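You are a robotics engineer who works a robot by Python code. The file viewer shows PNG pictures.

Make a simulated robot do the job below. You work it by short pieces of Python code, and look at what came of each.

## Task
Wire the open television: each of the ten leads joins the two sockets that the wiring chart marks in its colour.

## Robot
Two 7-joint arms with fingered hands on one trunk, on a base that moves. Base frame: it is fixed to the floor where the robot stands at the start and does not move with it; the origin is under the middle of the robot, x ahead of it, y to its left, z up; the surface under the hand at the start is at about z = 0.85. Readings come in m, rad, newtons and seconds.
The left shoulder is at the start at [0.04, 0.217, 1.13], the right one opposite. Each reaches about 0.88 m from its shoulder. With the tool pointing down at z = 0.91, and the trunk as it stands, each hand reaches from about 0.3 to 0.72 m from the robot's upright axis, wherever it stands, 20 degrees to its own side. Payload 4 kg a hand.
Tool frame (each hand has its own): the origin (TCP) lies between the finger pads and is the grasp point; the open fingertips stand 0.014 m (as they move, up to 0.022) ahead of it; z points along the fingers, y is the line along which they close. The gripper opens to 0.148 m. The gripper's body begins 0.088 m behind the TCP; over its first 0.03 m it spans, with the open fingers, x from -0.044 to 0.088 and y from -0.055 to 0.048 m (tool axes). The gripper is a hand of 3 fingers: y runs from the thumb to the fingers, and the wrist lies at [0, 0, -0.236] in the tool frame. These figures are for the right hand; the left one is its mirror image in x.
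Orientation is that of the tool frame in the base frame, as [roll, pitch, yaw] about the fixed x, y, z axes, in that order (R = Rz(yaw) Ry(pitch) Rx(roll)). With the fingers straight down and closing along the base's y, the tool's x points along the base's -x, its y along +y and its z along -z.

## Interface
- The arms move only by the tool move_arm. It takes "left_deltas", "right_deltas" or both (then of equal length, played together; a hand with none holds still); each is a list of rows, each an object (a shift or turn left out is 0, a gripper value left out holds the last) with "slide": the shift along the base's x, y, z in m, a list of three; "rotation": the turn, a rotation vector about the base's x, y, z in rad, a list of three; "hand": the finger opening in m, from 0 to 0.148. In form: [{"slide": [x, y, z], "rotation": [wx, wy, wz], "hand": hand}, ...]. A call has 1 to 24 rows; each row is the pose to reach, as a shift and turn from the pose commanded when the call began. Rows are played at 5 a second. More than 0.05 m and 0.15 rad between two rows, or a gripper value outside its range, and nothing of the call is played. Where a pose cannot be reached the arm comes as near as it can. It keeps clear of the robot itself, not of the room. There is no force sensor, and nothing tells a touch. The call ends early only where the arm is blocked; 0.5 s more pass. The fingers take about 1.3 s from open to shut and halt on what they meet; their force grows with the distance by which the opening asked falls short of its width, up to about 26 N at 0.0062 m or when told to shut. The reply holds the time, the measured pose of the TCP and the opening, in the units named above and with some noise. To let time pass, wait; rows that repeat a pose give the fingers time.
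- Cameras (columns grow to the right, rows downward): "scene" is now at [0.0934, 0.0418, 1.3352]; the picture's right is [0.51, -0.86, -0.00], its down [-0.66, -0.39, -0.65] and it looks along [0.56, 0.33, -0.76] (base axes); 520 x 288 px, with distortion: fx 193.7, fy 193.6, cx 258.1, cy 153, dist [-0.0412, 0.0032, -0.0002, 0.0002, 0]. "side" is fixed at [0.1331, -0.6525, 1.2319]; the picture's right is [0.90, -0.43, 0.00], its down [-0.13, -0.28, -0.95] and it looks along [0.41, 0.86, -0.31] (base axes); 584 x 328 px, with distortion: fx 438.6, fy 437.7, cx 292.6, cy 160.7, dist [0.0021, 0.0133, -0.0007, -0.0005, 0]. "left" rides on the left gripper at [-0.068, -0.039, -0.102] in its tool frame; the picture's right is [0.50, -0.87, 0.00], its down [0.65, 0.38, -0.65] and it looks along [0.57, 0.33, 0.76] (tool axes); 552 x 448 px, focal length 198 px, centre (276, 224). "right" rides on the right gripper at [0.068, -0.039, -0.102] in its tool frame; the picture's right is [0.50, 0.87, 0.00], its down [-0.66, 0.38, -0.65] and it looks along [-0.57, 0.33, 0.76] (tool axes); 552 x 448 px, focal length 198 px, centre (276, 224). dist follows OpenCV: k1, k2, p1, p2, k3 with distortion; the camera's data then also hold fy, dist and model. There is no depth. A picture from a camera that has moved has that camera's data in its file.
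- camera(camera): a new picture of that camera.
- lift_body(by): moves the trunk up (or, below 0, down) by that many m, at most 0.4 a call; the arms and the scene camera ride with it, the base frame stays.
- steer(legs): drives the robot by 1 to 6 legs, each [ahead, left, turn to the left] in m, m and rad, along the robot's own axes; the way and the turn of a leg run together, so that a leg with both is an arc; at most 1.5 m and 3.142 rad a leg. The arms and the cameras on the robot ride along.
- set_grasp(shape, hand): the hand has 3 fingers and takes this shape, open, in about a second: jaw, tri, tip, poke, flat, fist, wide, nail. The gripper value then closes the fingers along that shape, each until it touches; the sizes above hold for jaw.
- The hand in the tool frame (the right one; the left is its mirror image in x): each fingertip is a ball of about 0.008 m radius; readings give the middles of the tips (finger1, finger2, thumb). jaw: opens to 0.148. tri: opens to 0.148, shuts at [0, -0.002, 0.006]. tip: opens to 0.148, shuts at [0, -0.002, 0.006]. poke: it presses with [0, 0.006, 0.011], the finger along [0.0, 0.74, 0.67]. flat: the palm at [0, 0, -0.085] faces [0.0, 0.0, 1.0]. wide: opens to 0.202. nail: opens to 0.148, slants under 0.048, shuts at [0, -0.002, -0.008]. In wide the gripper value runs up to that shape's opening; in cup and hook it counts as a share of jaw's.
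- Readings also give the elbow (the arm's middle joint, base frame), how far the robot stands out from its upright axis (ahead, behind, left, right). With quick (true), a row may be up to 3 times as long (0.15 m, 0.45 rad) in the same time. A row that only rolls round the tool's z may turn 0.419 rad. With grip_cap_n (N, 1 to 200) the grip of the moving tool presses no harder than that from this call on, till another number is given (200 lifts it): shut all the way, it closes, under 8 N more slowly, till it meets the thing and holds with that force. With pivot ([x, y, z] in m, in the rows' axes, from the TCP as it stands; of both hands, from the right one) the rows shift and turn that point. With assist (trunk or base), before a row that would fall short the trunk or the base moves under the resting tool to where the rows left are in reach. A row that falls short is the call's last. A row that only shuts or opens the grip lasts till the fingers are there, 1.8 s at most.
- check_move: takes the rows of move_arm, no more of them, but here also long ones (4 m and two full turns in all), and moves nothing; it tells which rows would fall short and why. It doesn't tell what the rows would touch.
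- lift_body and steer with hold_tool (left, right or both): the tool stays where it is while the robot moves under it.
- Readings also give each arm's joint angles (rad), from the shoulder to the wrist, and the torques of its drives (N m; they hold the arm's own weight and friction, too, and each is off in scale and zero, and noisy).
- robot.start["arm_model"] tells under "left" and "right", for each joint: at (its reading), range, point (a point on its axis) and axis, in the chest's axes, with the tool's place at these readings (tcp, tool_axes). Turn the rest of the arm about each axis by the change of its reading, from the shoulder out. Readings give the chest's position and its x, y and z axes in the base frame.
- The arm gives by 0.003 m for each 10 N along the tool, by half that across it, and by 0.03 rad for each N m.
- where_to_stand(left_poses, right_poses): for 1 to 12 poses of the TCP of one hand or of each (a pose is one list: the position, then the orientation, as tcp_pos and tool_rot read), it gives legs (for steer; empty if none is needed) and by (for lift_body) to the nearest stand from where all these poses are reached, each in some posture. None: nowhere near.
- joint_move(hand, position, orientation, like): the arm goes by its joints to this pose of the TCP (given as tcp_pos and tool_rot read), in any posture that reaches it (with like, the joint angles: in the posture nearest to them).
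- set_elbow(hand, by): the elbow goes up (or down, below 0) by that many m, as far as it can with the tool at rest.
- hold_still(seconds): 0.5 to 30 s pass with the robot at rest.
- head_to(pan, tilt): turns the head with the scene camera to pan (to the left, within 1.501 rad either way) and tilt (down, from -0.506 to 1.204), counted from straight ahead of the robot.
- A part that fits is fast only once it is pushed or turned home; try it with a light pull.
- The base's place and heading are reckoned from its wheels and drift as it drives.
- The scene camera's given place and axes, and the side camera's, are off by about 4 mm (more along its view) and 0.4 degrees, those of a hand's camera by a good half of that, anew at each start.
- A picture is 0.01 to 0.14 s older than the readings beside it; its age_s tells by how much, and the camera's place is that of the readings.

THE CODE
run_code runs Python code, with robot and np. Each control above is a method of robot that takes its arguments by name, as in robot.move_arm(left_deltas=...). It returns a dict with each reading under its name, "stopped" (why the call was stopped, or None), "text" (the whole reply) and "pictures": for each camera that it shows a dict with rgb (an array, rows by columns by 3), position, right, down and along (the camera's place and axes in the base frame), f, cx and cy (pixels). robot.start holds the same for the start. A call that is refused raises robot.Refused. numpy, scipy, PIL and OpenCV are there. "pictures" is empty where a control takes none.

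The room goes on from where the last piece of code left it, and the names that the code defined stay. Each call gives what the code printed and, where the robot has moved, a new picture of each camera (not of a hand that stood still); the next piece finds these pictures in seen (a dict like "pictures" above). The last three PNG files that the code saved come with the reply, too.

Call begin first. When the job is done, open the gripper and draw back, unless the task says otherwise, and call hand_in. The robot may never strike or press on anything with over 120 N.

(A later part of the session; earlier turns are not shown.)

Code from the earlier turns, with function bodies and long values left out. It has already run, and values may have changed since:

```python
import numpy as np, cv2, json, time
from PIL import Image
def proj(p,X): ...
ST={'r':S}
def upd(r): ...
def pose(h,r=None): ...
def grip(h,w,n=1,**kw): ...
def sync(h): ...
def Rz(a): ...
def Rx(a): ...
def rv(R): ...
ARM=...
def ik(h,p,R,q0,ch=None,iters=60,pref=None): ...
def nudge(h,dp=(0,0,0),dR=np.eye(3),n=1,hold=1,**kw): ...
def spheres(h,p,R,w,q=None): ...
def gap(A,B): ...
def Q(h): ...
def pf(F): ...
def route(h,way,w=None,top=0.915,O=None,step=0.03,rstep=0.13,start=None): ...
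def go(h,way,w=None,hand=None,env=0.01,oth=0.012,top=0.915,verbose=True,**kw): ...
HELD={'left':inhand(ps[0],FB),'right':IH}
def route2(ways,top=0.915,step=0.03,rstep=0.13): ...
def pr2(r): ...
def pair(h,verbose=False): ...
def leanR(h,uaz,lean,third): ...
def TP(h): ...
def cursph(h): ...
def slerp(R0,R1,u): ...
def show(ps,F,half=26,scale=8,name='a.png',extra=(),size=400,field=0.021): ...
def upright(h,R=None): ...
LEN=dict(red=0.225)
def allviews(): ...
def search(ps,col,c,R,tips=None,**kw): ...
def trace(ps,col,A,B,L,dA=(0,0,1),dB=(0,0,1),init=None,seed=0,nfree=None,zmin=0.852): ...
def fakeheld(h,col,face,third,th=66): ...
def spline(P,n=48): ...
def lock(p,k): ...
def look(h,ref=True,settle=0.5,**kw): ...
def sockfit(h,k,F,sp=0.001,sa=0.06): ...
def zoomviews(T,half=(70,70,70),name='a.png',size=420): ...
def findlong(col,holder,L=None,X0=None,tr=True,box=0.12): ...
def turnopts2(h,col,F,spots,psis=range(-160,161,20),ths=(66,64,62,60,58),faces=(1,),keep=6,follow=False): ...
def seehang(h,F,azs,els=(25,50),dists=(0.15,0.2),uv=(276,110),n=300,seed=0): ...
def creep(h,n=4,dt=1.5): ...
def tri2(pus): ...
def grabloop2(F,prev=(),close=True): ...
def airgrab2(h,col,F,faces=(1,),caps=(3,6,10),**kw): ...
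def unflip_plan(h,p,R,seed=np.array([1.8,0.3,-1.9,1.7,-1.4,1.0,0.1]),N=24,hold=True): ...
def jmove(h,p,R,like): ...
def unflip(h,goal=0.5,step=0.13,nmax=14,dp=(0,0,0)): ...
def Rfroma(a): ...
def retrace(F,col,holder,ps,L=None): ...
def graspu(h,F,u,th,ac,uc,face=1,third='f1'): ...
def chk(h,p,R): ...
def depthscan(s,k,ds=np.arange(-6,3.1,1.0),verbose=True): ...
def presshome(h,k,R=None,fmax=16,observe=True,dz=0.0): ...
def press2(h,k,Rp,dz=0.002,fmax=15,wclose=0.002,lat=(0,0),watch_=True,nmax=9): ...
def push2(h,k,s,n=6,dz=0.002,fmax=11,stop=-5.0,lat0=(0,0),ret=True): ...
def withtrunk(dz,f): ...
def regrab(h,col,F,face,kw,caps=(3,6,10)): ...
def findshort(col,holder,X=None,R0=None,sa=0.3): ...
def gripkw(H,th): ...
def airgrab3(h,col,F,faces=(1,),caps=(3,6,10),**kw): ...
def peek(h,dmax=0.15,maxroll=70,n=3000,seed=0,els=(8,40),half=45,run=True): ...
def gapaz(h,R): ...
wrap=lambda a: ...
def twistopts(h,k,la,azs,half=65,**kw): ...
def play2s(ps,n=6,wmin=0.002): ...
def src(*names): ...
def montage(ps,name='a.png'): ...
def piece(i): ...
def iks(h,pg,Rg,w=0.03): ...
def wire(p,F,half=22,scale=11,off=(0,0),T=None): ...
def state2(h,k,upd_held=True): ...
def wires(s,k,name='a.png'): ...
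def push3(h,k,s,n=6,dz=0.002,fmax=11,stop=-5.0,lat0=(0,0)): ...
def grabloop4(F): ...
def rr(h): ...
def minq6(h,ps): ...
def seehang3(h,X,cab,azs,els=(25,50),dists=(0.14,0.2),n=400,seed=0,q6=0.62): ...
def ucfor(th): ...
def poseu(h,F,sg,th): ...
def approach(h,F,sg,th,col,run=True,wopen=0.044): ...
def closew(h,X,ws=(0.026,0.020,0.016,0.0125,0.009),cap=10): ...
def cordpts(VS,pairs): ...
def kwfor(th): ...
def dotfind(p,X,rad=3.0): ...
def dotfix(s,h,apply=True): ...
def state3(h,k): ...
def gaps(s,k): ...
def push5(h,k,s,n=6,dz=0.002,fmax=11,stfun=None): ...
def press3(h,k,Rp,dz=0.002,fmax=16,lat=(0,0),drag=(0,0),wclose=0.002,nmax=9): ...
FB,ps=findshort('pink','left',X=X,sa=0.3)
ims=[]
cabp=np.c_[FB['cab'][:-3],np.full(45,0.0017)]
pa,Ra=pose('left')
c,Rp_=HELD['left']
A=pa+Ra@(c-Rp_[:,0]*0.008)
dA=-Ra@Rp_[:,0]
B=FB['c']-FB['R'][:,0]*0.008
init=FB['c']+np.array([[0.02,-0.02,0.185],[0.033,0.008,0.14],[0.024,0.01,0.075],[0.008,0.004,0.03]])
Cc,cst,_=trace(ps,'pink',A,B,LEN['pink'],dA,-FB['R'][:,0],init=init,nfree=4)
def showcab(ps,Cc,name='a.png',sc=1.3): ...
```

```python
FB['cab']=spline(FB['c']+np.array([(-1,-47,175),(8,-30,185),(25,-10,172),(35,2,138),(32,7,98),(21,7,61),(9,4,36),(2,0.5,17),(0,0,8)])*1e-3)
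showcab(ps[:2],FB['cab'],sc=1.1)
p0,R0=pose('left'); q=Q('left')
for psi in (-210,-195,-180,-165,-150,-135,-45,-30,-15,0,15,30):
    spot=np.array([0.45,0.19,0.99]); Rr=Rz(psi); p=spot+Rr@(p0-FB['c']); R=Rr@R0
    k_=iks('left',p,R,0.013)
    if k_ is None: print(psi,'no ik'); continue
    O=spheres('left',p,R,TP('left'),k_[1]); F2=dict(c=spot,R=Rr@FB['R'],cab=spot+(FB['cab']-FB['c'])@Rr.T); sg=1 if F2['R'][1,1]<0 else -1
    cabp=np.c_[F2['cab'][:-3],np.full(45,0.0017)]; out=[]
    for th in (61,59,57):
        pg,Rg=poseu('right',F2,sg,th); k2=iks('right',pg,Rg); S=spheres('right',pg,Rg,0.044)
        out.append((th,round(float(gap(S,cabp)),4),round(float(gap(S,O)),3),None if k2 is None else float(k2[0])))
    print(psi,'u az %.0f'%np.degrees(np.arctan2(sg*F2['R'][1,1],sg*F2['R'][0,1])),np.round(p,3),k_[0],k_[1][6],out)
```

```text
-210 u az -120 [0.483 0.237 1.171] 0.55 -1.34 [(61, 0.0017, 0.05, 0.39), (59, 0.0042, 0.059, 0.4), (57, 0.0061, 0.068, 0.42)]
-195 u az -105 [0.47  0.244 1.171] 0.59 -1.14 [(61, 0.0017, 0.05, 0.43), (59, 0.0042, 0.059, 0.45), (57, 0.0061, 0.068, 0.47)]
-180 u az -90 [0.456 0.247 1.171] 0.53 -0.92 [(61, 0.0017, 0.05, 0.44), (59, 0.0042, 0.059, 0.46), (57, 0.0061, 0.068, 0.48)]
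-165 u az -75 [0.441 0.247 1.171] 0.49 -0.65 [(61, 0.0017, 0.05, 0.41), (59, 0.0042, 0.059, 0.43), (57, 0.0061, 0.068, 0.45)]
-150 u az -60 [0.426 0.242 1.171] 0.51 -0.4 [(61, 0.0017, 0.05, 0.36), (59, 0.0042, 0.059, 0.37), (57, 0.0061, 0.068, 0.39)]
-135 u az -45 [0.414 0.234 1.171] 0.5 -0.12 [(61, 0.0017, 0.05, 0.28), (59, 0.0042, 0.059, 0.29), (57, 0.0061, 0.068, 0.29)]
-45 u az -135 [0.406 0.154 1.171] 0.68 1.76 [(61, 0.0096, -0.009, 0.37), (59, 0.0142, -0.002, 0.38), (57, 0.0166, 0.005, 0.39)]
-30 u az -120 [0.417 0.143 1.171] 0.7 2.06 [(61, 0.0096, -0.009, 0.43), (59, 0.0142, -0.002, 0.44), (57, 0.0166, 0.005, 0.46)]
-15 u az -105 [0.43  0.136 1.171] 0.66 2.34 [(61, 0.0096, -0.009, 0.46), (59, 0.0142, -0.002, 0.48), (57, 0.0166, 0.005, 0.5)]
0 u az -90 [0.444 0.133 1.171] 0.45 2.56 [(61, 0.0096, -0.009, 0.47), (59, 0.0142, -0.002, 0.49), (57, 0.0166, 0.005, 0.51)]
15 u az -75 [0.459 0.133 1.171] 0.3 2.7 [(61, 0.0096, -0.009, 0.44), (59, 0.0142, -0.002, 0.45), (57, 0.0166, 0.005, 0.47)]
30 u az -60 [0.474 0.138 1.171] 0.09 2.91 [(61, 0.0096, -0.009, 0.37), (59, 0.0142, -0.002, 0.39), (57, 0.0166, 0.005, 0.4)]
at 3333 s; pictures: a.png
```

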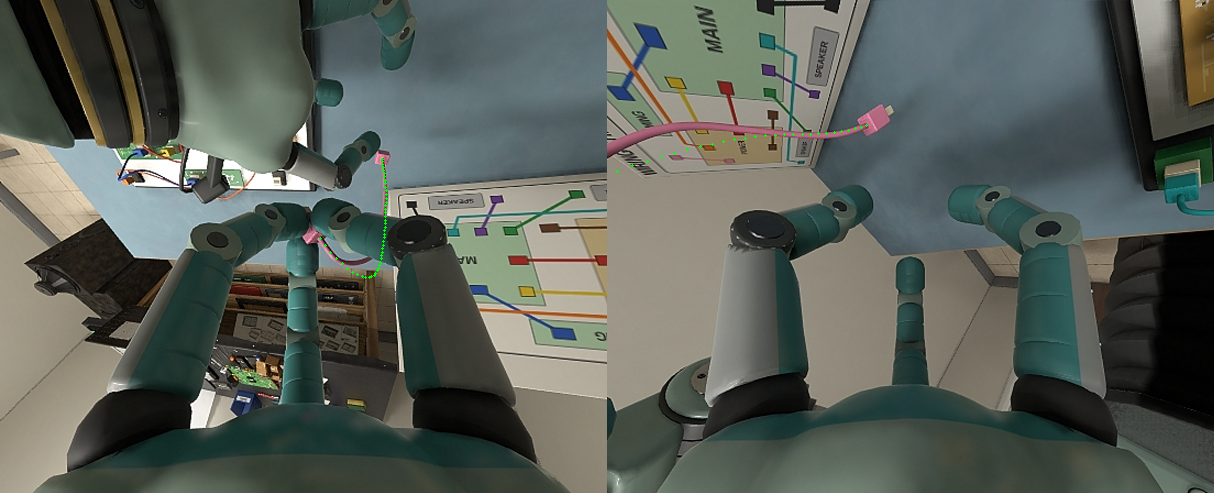

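```python
p,R=pose('right'); go('right',[(p+[0,-0.10,0.03],R)],verbose=False,step=0.02)
p0,R0=pose('left'); c0=FB['c'].copy(); spot=np.array([0.45,0.19,0.99]); way=[]
for u in (0.25,0.5,0.75,1.0):
    Rr=Rz(-185*u); way.append((c0+(spot-c0)*u+Rr@(p0-c0),Rr@R0))
r=route('left',way,step=0.01,rstep=0.09); print(r['ok'],r['env'],r['oth'],r['lim'],np.round(r['q'],2),minq6('left',r['ps']),len(r['ps']))
assert r['ok'] and r['oth']>0.02
go('left',way,step=0.01,rstep=0.09,verbose=False); upd(robot.hold_still(seconds=2)); print(rr('left'),ST['r']['left_width'])
cab=spot+(FB['cab']-c0)@Rz(-185).T
v=seehang3('right',spot,cab,(-125,-70),els=(20,45),dists=(0.16,0.2))
```

```text
True 0.2329323799447586 0.06591201231318167 0.5644193041639798 [ 2.39  0.61 -1.95  1.62 -1.91  2.3  -1.  ] 2.2979206958360203 36
[ 5.5 14.  13.8] 0.0109
[-81.78  27.34   0.16] [ 1.78  0.31 -1.62  1.9  -1.44  0.94  0.6 ]
at 3349 s; pictures: scene, right, left, side
```

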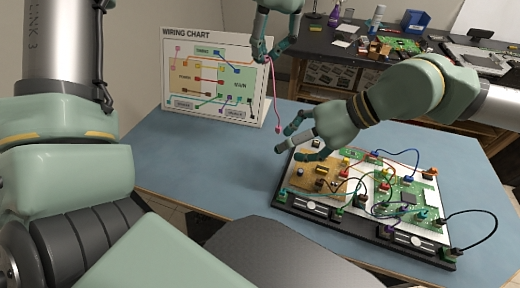

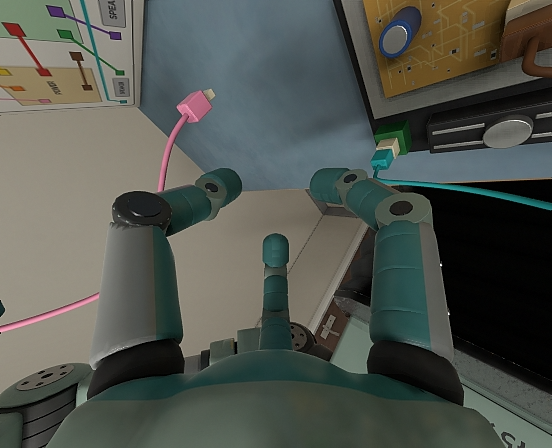

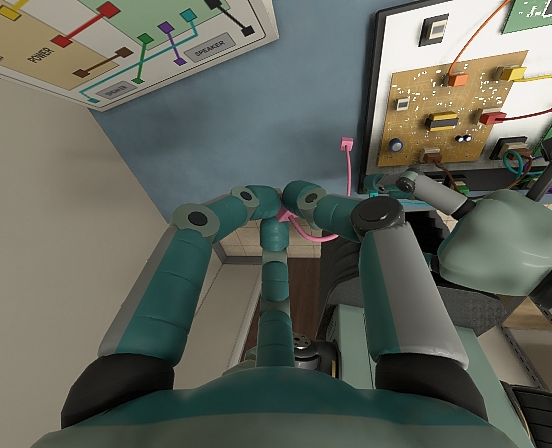

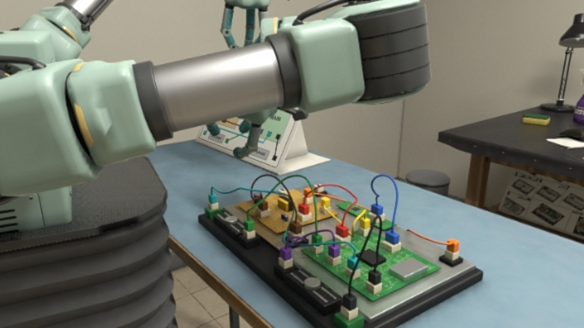

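```python
FB,ps=findshort('pink','left',X=spot,R0=Rz(-185)@FB['R'],sa=0.2)
print(np.round((FB['cab'][::-1][::3]-FB['c'])*1000).tolist())
showcab(ps[:3],FB['cab'],'b.png',sc=1.0)
sg=1 if FB['R'][1,1]<0 else -1; cabp=np.c_[FB['cab'][:-3],np.full(45,0.0017)]
for th in (61,59,57):
    pg,Rg=poseu('right',FB,sg,th)
    print(th,[round(gap(spheres('right',pg,Rg,w_),cabp),4) for w_ in (0.044,0.03,0.016)],iks('right',pg,Rg),round(gap(spheres('right',pg,Rg,0.044),cursph('left')),3))
```

```text
c [0.4486 0.1914 0.9904] a [ 0.006 -0.07  -0.998] Y [ 0.005 -0.998  0.07 ] q [0.79 0.76] sd [0.4 0.5 0.6 1.  0.4 0.6] s [182. 184. 184. 184.]
cord cost 0.35 [[-0.0, 1.0, 8.0], [-0.0, 1.0, 14.0], [-1.0, -0.0, 20.0], [-2.0, -1.0, 25.0], [-4.0, -3.0, 31.0], [-7.0, -4.0, 38.0], [-11.0, -5.0, 45.0], [-15.0, -6.0, 53.0]]
Y az -90
[[-0.0, 1.0, 8.0], [-0.0, 0.0, 17.0], [-2.0, -1.0, 25.0], [-5.0, -3.0, 34.0], [-11.0, -5.0, 45.0], [-18.0, -6.0, 57.0], [-26.0, -6.0, 71.0], [-33.0, -5.0, 87.0], [-37.0, -2.0, 103.0], [-37.0, 2.0, 120.0], [-33.0, 6.0, 137.0], [-27.0, 12.0, 152.0], [-20.0, 19.0, 164.0], [-11.0, 26.0, 172.0], [-4.0, 33.0, 176.0], [2.0, 41.0, 176.0]]
61 [np.float64(-0.0009), np.float64(-0.001), np.float64(-0.001)] (np.float64(0.4), array([ 1.78, -0.  , -1.6 ,  1.52, -1.71,  1.31,  0.61]), np.float64(0.08), np.float64(0.118)) 0.038
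59 [np.float64(0.0018), np.float64(0.0015), np.float64(0.0003)] (np.float64(0.42), array([ 1.76,  0.02, -1.59,  1.54, -1.71,  1.28,  0.63]), np.float64(0.079), np.float64(0.116)) 0.046
57 [np.float64(0.0038), np.float64(0.0026), np.float64(0.0017)] (np.float64(0.44), array([ 1.75,  0.04, -1.59,  1.57, -1.72,  1.25,  0.64]), np.float64(0.078), np.float64(0.114)) 0.055
at 3349 s; pictures: scene, side, a.png, b.png
```

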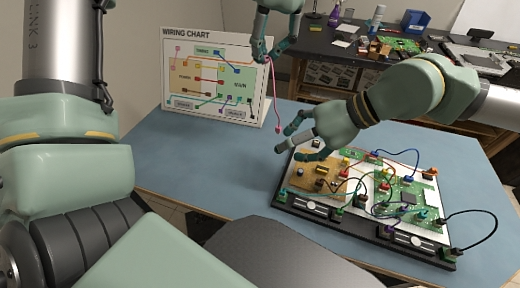

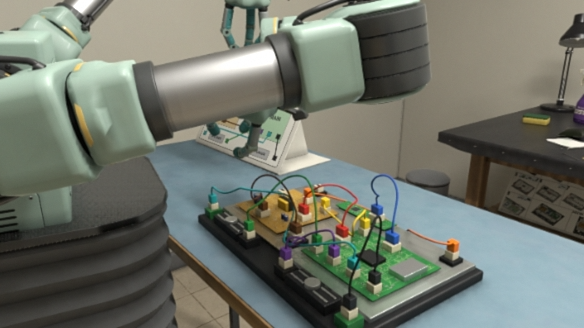

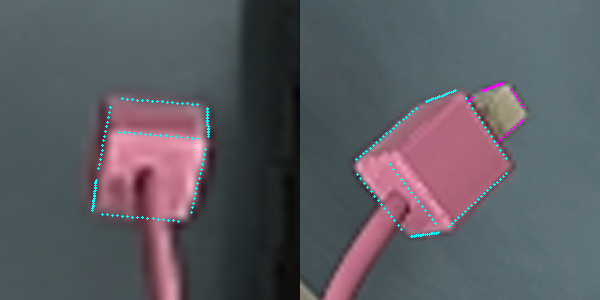

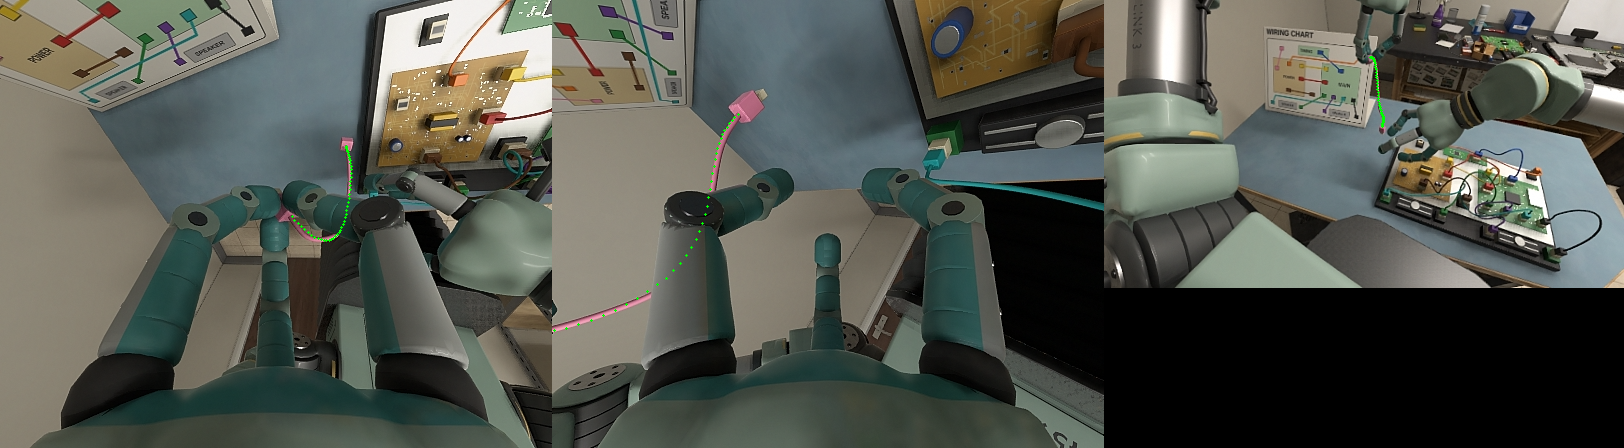

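```python
FG=approach('right',FB,sg,58,'pink'); print(np.round(FG['c'],4),np.round(Q('right'),2),rr('left'),ST['r']['left_width'])
```

```text
approach [-0.19 -0.94 -0.27] [0.0071 0.0076 0.0077 0.0108 0.0202 0.0319]
  way True env 0.051 oth 0.025 lim 0.58 q6 0.96
   ref 1 q [0.9] lat 0.9 rot 6 1view depth 3.1 moved [-1.  -0.1  0.1] err [-0.7  5.4  2.8] [ 4.5  0.  -3.4]
   ref 1 q [0.88] lat 0.2 rot 1 1view depth 1.4 moved [ 0.2 -0.4  0.5] err [ 0.9  0.4 -0.3] [0.9 0.6 0.1]
[0.4479 0.1909 0.991 ] [ 1.86  0.08 -1.74  1.66 -1.58  0.98  0.81] [ 5.5 14.4 13.8] 0.0109
at 3356 s; pictures: scene, right, side, a.png
```

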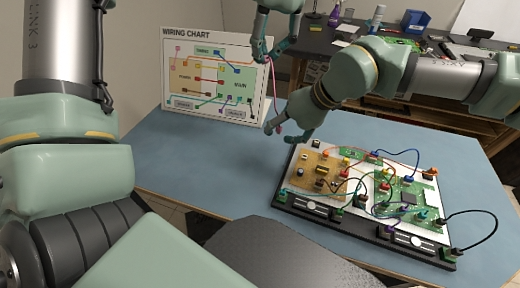

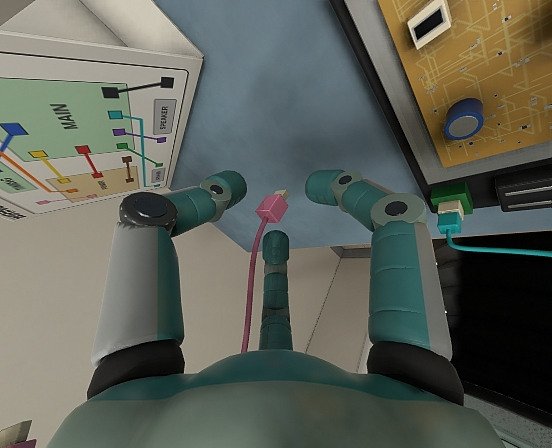

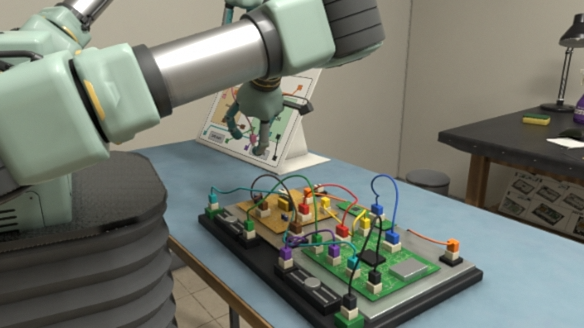

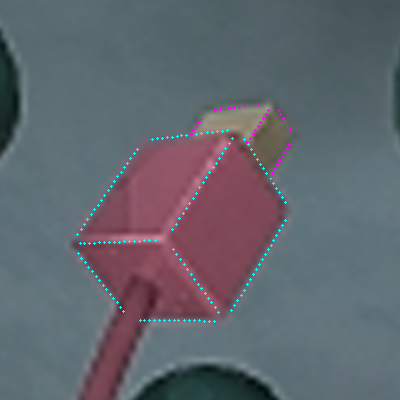

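```python
v,o,pt,Rt=pair('right')
F2=search([v,o],'pink',FG['c'],FG['R'],sp=0.001,sa=0.06,tries=3,ef=dict(freecam=0.0004)); pf(F2); show([v,o],F2)
pg,Rg=poseu('right',F2,sg,58); print('err',np.round((pg-pt)*1000,1),np.round(np.degrees(rv(Rg@Rt.T)),1),'d',np.round((F2['c']-FG['c'])*1000,1),v['nref'],o['nref'])
```

```text
c [0.4478 0.1909 0.9906] a [-0.014  0.029 -0.999] Y [-0.054 -0.998 -0.028] q [0.91 0.75] sd [0.3 0.3 0.5 0.8 0.5 0.7] s [164. 164. 164.]
err [ 0.8  0.4 -0.8] [1.2 0.9 0.2] d [-0.1 -0.  -0.4] 1 2
at 3356 s; pictures: scene, side, a.png
```

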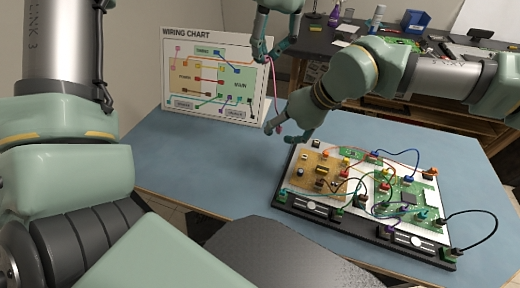

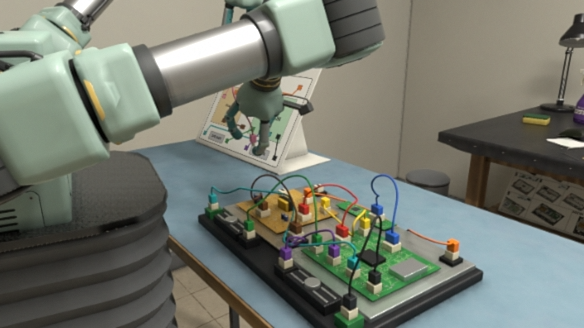

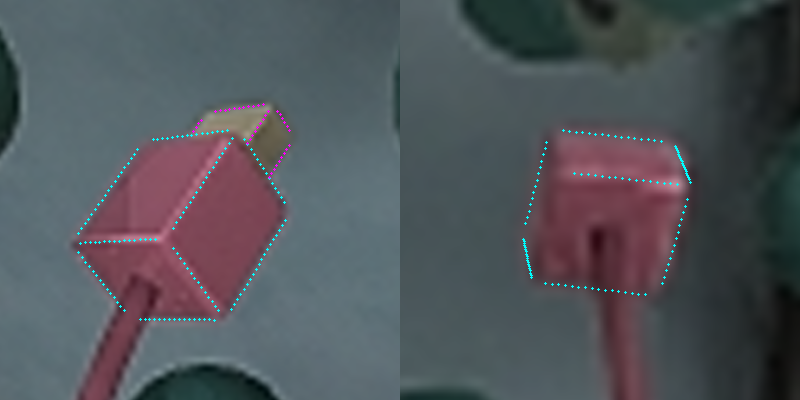

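```python
sync('right'); nudge('right',[0.0007,0.0004,-0.0003],n=1,hold=2)
closew('right',F2['c'],ws=(0.026,0.020,0.016,0.0125,0.009,0.005),cap=9); HELD['right']=fakeheld('right','pink',1,'f1',72)[0]; creep('right',2); print(rr('left'),ST['r']['left_width'])
```

```text
0.026 0.0268 [20.8 20.4 21.3] [5.3 4.8 6.2]
0.02 0.0195 [18.9 18.  19.2] [6.5 5.3 5.7]
0.016 0.0151 [16.4 16.3 15.4] [5.6 6.3 5.5]
0.0125 0.0139 [12.3 14.6 13.5] [4.8 4.8 6.7]
0.009 0.0132 [12.4 13.9 13.2] [4.1 5.8 5.1]
0.005 0.0132 [11.6 13.9 13.2] [5.1 5.8 5.1]
   w 0.0132 r [11.4 13.9 13.2]
   w 0.014 r [10.6 13.9 13.2]
[ 6.8 14.  14.1] 0.0111
at 3368 s; pictures: scene, right, side, a.png
```

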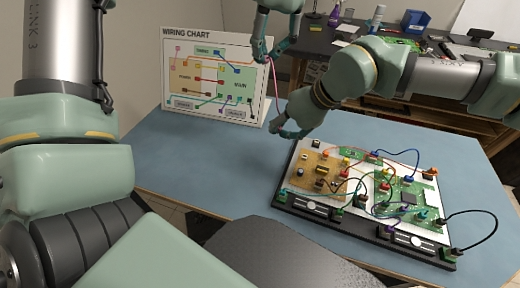

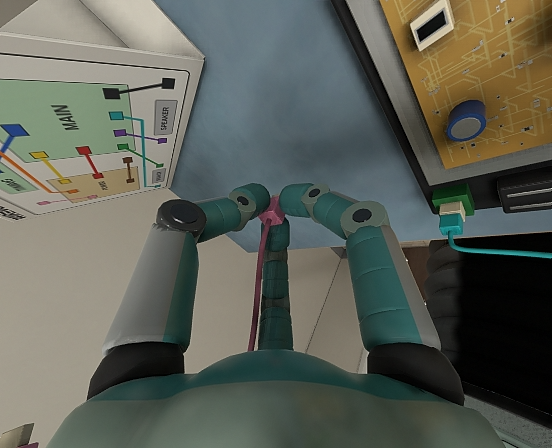

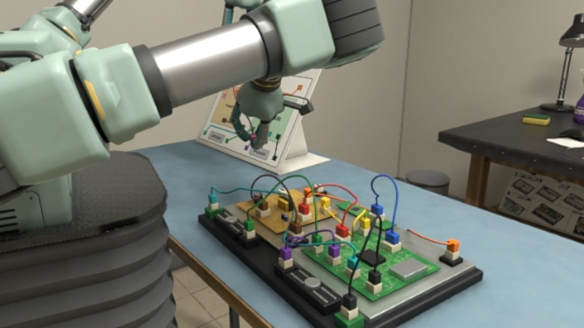

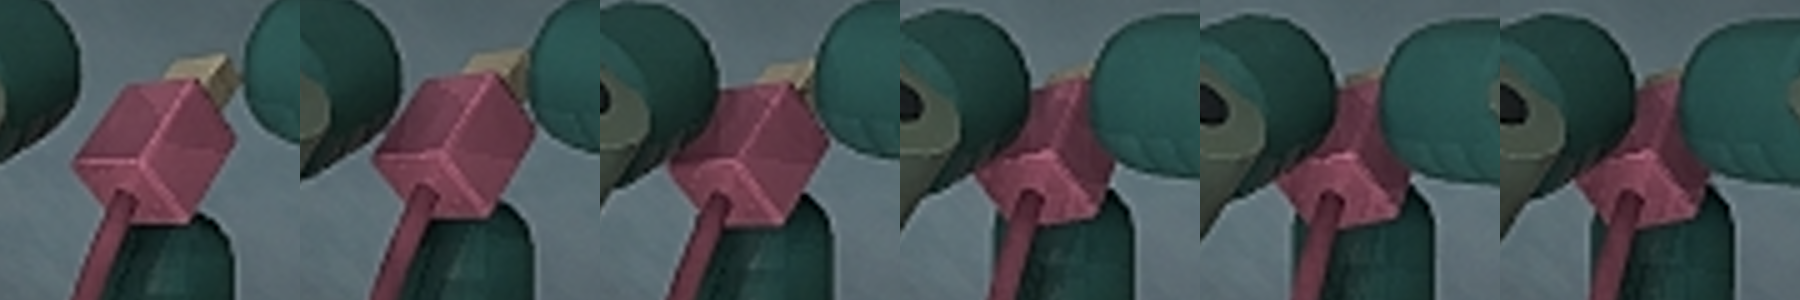

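```python
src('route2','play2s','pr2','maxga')
pg,Rg=pose('right'); p,R=pose('left'); Rl=Rx(-25)@upright('left'); sp=np.array([0.45,0.12,1.16])
W={'left':[(pg+[0.01,0.08,0.15],slerp(R,Rl,0.6)),(pg+[0.0,0.11,0.085],Rl),(sp+[0,0.12,-0.09],Rl),(sp+[-0.005,0.08,-0.125],Rx(-35)@upright('left'))],
   'right':[None,(pg+[0,-0.01,0.02],leanR('right',-90,25,'f1')),(sp+[0,0.01,-0.07],leanR('right',-90,14,'f1')),(sp,leanR('right',-90,4,'f1'))]}
r=route2(W,step=0.012,rstep=0.07); pr2(r)
```

```text
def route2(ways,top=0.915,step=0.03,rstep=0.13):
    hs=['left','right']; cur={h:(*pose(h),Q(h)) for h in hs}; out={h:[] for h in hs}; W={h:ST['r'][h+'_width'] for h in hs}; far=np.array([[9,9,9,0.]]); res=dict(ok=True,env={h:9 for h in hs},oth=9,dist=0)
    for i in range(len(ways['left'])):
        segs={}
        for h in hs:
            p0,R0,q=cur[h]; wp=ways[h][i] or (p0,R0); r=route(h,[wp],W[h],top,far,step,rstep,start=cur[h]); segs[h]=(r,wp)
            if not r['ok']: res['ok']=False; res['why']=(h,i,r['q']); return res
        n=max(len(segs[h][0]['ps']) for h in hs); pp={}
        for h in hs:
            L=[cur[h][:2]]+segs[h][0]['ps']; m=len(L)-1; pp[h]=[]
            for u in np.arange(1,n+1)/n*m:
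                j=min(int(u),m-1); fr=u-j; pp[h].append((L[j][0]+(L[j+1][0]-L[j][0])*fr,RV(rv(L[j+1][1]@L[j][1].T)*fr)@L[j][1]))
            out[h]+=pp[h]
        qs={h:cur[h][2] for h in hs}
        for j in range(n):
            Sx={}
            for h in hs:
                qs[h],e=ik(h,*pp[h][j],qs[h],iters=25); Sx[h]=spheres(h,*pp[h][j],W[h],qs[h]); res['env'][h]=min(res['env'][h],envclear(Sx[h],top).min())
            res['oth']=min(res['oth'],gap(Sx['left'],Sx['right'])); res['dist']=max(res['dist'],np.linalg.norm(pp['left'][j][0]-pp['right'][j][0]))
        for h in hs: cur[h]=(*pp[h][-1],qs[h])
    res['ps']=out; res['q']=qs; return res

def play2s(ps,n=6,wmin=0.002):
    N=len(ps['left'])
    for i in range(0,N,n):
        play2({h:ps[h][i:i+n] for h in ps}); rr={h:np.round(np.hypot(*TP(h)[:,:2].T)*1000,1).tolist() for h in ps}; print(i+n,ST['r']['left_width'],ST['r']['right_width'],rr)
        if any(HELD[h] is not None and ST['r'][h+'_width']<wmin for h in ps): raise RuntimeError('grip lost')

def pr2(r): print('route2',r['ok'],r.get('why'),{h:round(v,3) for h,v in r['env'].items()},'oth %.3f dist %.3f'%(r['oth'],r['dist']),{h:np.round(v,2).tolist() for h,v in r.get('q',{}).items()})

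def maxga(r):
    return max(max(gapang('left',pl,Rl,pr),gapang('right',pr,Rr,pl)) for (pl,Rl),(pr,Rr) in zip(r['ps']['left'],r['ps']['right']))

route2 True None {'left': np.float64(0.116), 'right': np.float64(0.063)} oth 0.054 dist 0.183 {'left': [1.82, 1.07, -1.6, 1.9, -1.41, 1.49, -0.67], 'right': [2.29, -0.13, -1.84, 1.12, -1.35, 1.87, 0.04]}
at 3368 s; pictures: none, as the robot has not moved
```

```python
play2s(r['ps'],n=10)
```

```text
10 0.0118 0.0126 {'left': [4.5, 14.0, 14.1], 'right': [11.0, 14.4, 13.2]}
20 0.0117 0.0126 {'left': [4.3, 14.0, 14.1], 'right': [11.0, 14.4, 13.2]}
30 0.0114 0.0127 {'left': [5.0, 15.1, 14.1], 'right': [11.0, 14.4, 13.2]}
at 3375 s; pictures: scene, right, left, side
```

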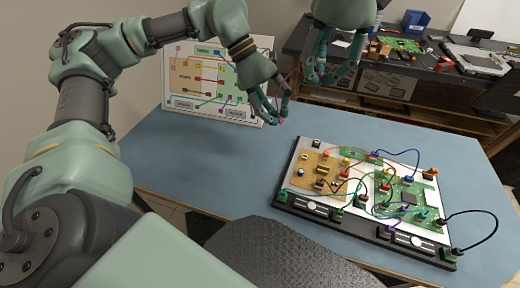

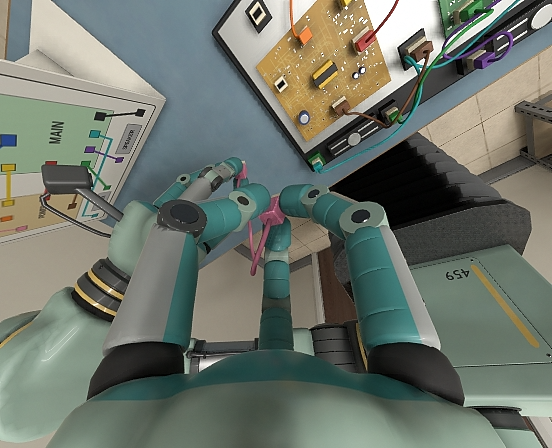

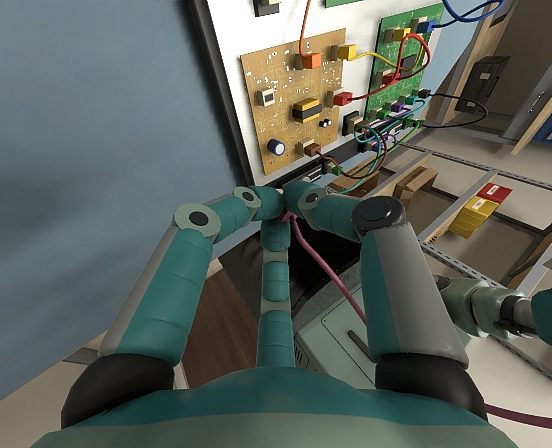

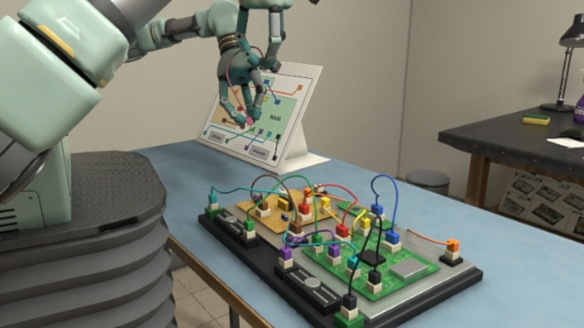

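```python
grip('left',0.05); HELD['left']=None; upd(robot.hold_still(seconds=1))
p,R=pose('left'); go('left',[(p-R[:,2]*0.03+[0,0.02,0],R),(p-R[:,2]*0.05+[0,0.04,0],R)],step=0.012,verbose=False)
upd(robot.hold_still(seconds=3)); print(rr('right'),ST['r']['right_width'])
```

```text
[11.  14.4 13.2] 0.0127
at 3383 s; pictures: scene, left, side
```

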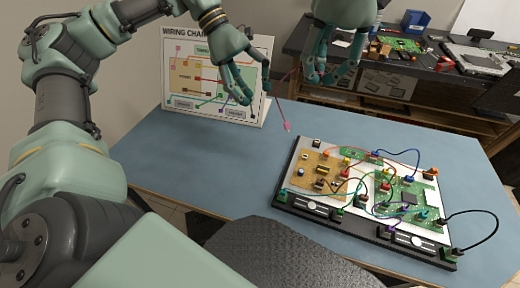

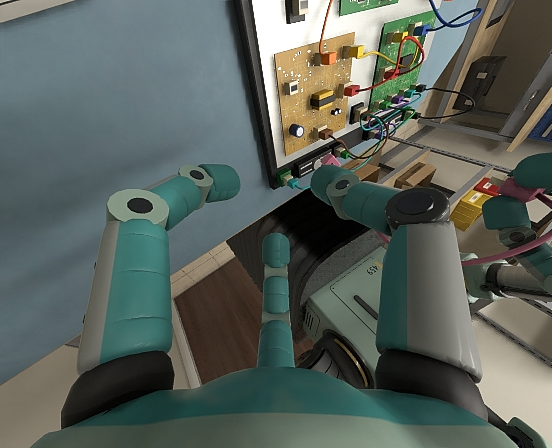

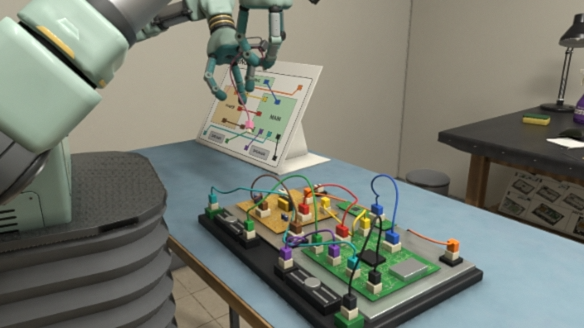

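```python
ps=allviews(); X=tri2([(ps[2],(287,127)),(ps[3],(249,124)),(ps[0],(331,160))]); print(X)
pa=pose('right')[0]; cab=spline([pa,pa+[-0.005,0.04,0.015],X+[-0.01,0.025,0.09],X])
v=seehang3('left',X,cab,(65,115),els=(20,45),dists=(0.16,0.2))
FB,ps=findshort('pink','right',X=X,sa=0.4)
print(np.round((FB['cab'][::-1][::3]-FB['c'])*1000).tolist())
showcab(ps[:3],FB['cab'],'b.png',sc=1.0)
```

```text
[0.4311 0.1623 1.0255]
[78.91 29.69  0.16] [ 1.73  1.34 -1.54  2.15 -1.47  1.34 -0.83]
c [0.4319 0.1657 1.0262] a [-0.215 -0.508 -0.835] Y [ 0.703  0.513 -0.493] q [0.58 0.77] sd [0.4 0.5 0.5 0.8 0.6 0.8] s [122. 120. 122. 122.]
cord cost 0.52 [[2.0, 4.0, 7.0], [3.0, 7.0, 12.0], [3.0, 9.0, 18.0], [2.0, 11.0, 24.0], [-0.0, 13.0, 30.0], [-3.0, 15.0, 37.0], [-6.0, 17.0, 44.0], [-10.0, 19.0, 52.0]]
Y az 36
[[2.0, 4.0, 7.0], [3.0, 8.0, 15.0], [2.0, 11.0, 24.0], [-1.0, 14.0, 34.0], [-6.0, 17.0, 44.0], [-13.0, 20.0, 56.0], [-19.0, 23.0, 69.0], [-25.0, 25.0, 83.0], [-27.0, 23.0, 98.0], [-26.0, 18.0, 114.0], [-22.0, 10.0, 129.0], [-15.0, 1.0, 140.0], [-6.0, -10.0, 148.0], [3.0, -20.0, 149.0], [11.0, -29.0, 146.0], [16.0, -35.0, 140.0]]
at 3386 s; pictures: scene, left, side, a.png, b.png
```

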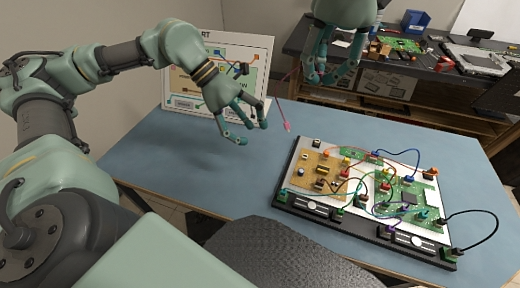

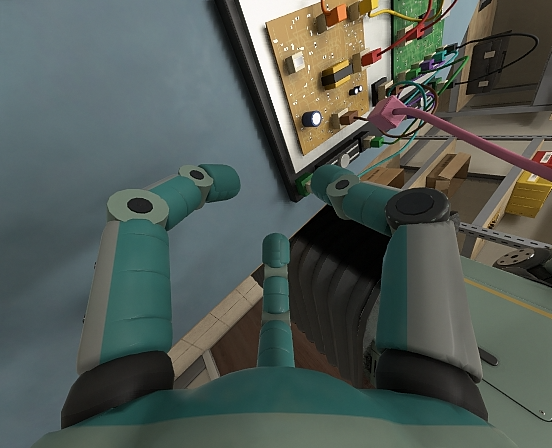

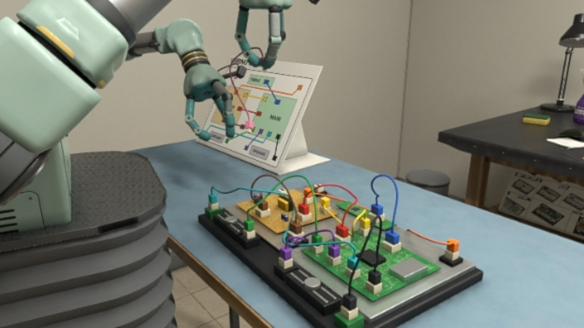

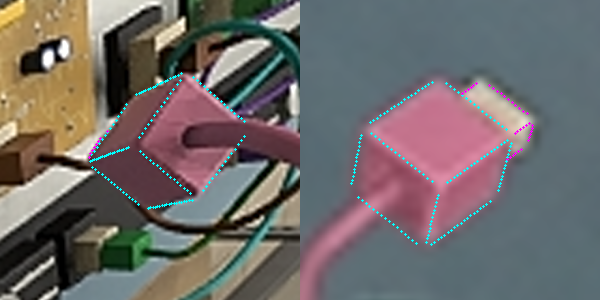

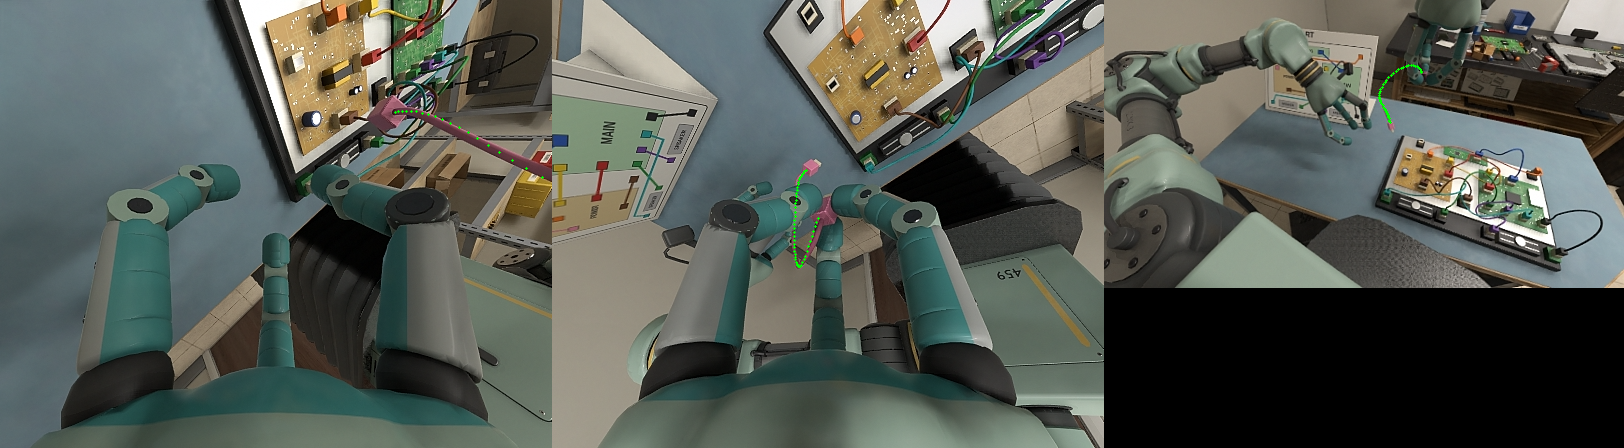

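```python
p0,R0=pose('right')
for spot in (np.array([0.43,0.165,1.026]),):
  for psi in (0,20,35,50,65,80,100):
    Rr=Rz(psi); p=spot+Rr@(p0-FB['c']); R=Rr@R0
    qq=Q('right').copy(); qq[6]-=np.radians(psi); qo,e=ik('right',p,R,qq,iters=50); lim=np.minimum(qo-ARM['right']['lo'],ARM['right']['hi']-qo).min()
    O=spheres('right',p,R,TP('right'),qo); F2=dict(c=spot,R=Rr@FB['R'],cab=spot+(FB['cab']-FB['c'])@Rr.T); sg=1
    cabp=np.c_[F2['cab'][:-3],np.full(45,0.0017)]; out=[]
    for th in (61,59):
        pg,Rg=poseu('left',F2,sg,th); k2=iks('left',pg,Rg); S=spheres('left',pg,Rg,0.044)
        out.append((th,round(float(gap(S,cabp)),4),round(float(gap(S,O)),3),None if k2 is None else (float(k2[0]),k2[1].tolist(),float(k2[2]))))
    print(psi,np.round(p,3),'%.3f %.2f'%(e,lim),out[0],out[1][:3])
```

```text
0 [0.448 0.12  1.161] 0.000 0.27 (61, 0.0199, 0.064, (0.9, [1.65, 0.83, -1.66, 1.43, -1.1, 1.96, -1.5], 0.082)) (59, 0.0197, 0.066)
20 [0.462 0.129 1.161] 0.000 0.21 (61, 0.0199, 0.064, (0.81, [1.46, 1.03, -1.37, 1.7, -1.08, 1.57, -0.99], 0.105)) (59, 0.0197, 0.066)
35 [0.47  0.138 1.161] 0.000 0.14 (61, 0.0199, 0.064, (0.6, [1.45, 1.16, -1.37, 1.91, -1.04, 1.22, -0.66], 0.106)) (59, 0.0197, 0.066)
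50 [0.476 0.15  1.161] 0.000 0.06 (61, 0.0199, 0.064, (0.39, [1.62, 1.28, -1.59, 2.12, -1.06, 0.84, -0.29], 0.107)) (59, 0.0197, 0.066)
65 [0.478 0.162 1.161] 0.008 0.05 (61, 0.0199, 0.064, (0.18, [1.69, 1.35, -1.66, 2.33, -1.5, 0.61, 0.39], 0.107)) (59, 0.0197, 0.066)
80 [0.477 0.175 1.161] 0.061 0.28 (61, 0.0199, 0.064, None) (59, 0.0197, 0.066)
100 [0.471 0.19  1.161] 0.074 0.28 (61, 0.0199, 0.064, None) (59, 0.0197, 0.066)
at 3386 s; pictures: none, as the robot has not moved
```

```python
FGL=approach('left',FB,1,61,'pink'); print(np.round(FGL['c'],4),np.round(Q('left'),2),rr('right'),ST['r']['right_width'])
v,o,pt,Rt=pair('left')
F2=search([v,o],'pink',FGL['c'],FGL['R'],sp=0.001,sa=0.08,tries=3,ef=dict(freecam=0.0004)); pf(F2); show([v,o],F2)
sg=1 if F2['R'][:,1]@FB['R'][:,1]>0 else -1
pg,Rg=poseu('left',F2,sg,61); print('err',np.round((pg-pt)*1000,1),np.round(np.degrees(rv(Rg@Rt.T)),1),'d',np.round((F2['c']-FGL['c'])*1000,1),v['nref'],o['nref'])
```

```text
approach [0.54 0.71 0.45] [0.0126 0.0139 0.0164 0.0184 0.0257 0.0362]
  way True env 0.058 oth 0.015 lim 0.58 q6 1.40
   ref 1 q [0.77] lat 0.6 rot 1 1view depth 0.4 moved [ 1.2 -0.1  0.7] err [-3.5 -5.4 -3.5] [0.7 0.2 0.3]
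   ref 1 q [0.79] lat 0.6 rot 2 1view depth 2.0 moved [ 0.4  0.1 -0.5] err [0.7 0.6 0.5] [ 0.1 -0.5  1.2]
[0.4335 0.1657 1.0264] [ 1.63  0.83 -1.61  1.44 -1.13  1.96 -1.46] [11.  14.4 13.2] 0.0127
c [0.4316 0.1653 1.0259] a [-0.206 -0.501 -0.841] Y [ 0.694  0.531 -0.487] q [0.73 0.6 ] sd [0.4 0.3 0.4 0.4 0.8 0.8] s [148. 148. 148.]
err [-1.2  0.2 -0. ] [0.1 0.1 0.5] d [-1.9 -0.4 -0.5] 1 2
at 3393 s; pictures: scene, left, side, a.png
```

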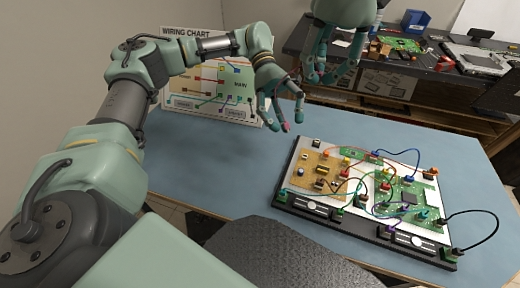

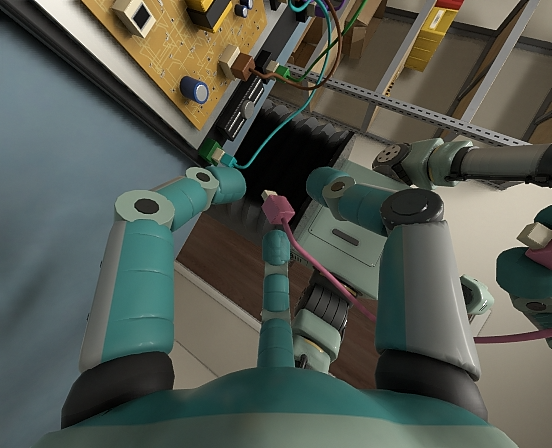

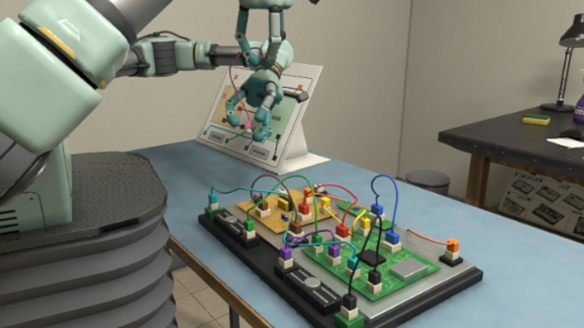

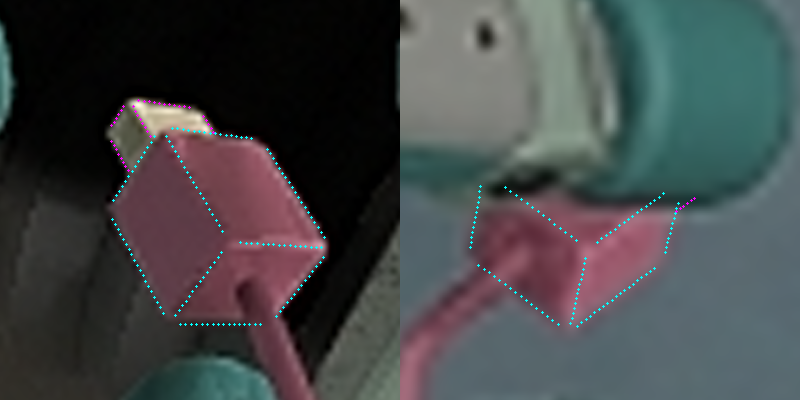

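```python
sync('left'); nudge('left',[-0.0009,0.0002,0.0001],n=1,hold=2)
closew('left',F2['c'],ws=(0.026,0.020,0.016,0.0125,0.009,0.005),cap=9); HELD['left']=fakeheld('left','pink',1,'f1',72)[0]; creep('left',2); print(rr('right'),ST['r']['right_width'])
```

```text
0.026 0.0261 [20.7 21.3 21.7] [6.2 6.  5.6]
0.02 0.0177 [13.9 14.4 16.1] [5.2 5.1 4.4]
0.016 0.0163 [13.3 14.4 14.9] [5.4 5.1 4.6]
0.0125 0.015 [11.7 12.9 13.6] [4.6 4.9 4.7]
0.009 0.0145 [10.3 12.9 13.6] [3.7 4.9 4.7]
0.005 0.0145 [10.3 12.9 13.6] [3.7 4.9 4.7]
   w 0.0144 r [11.4 12.9 13.6]
   w 0.0156 r [12.2 12.8 13.6]
[11.  14.4 13.2] 0.0127
at 3404 s; pictures: scene, left, side, a.png
```

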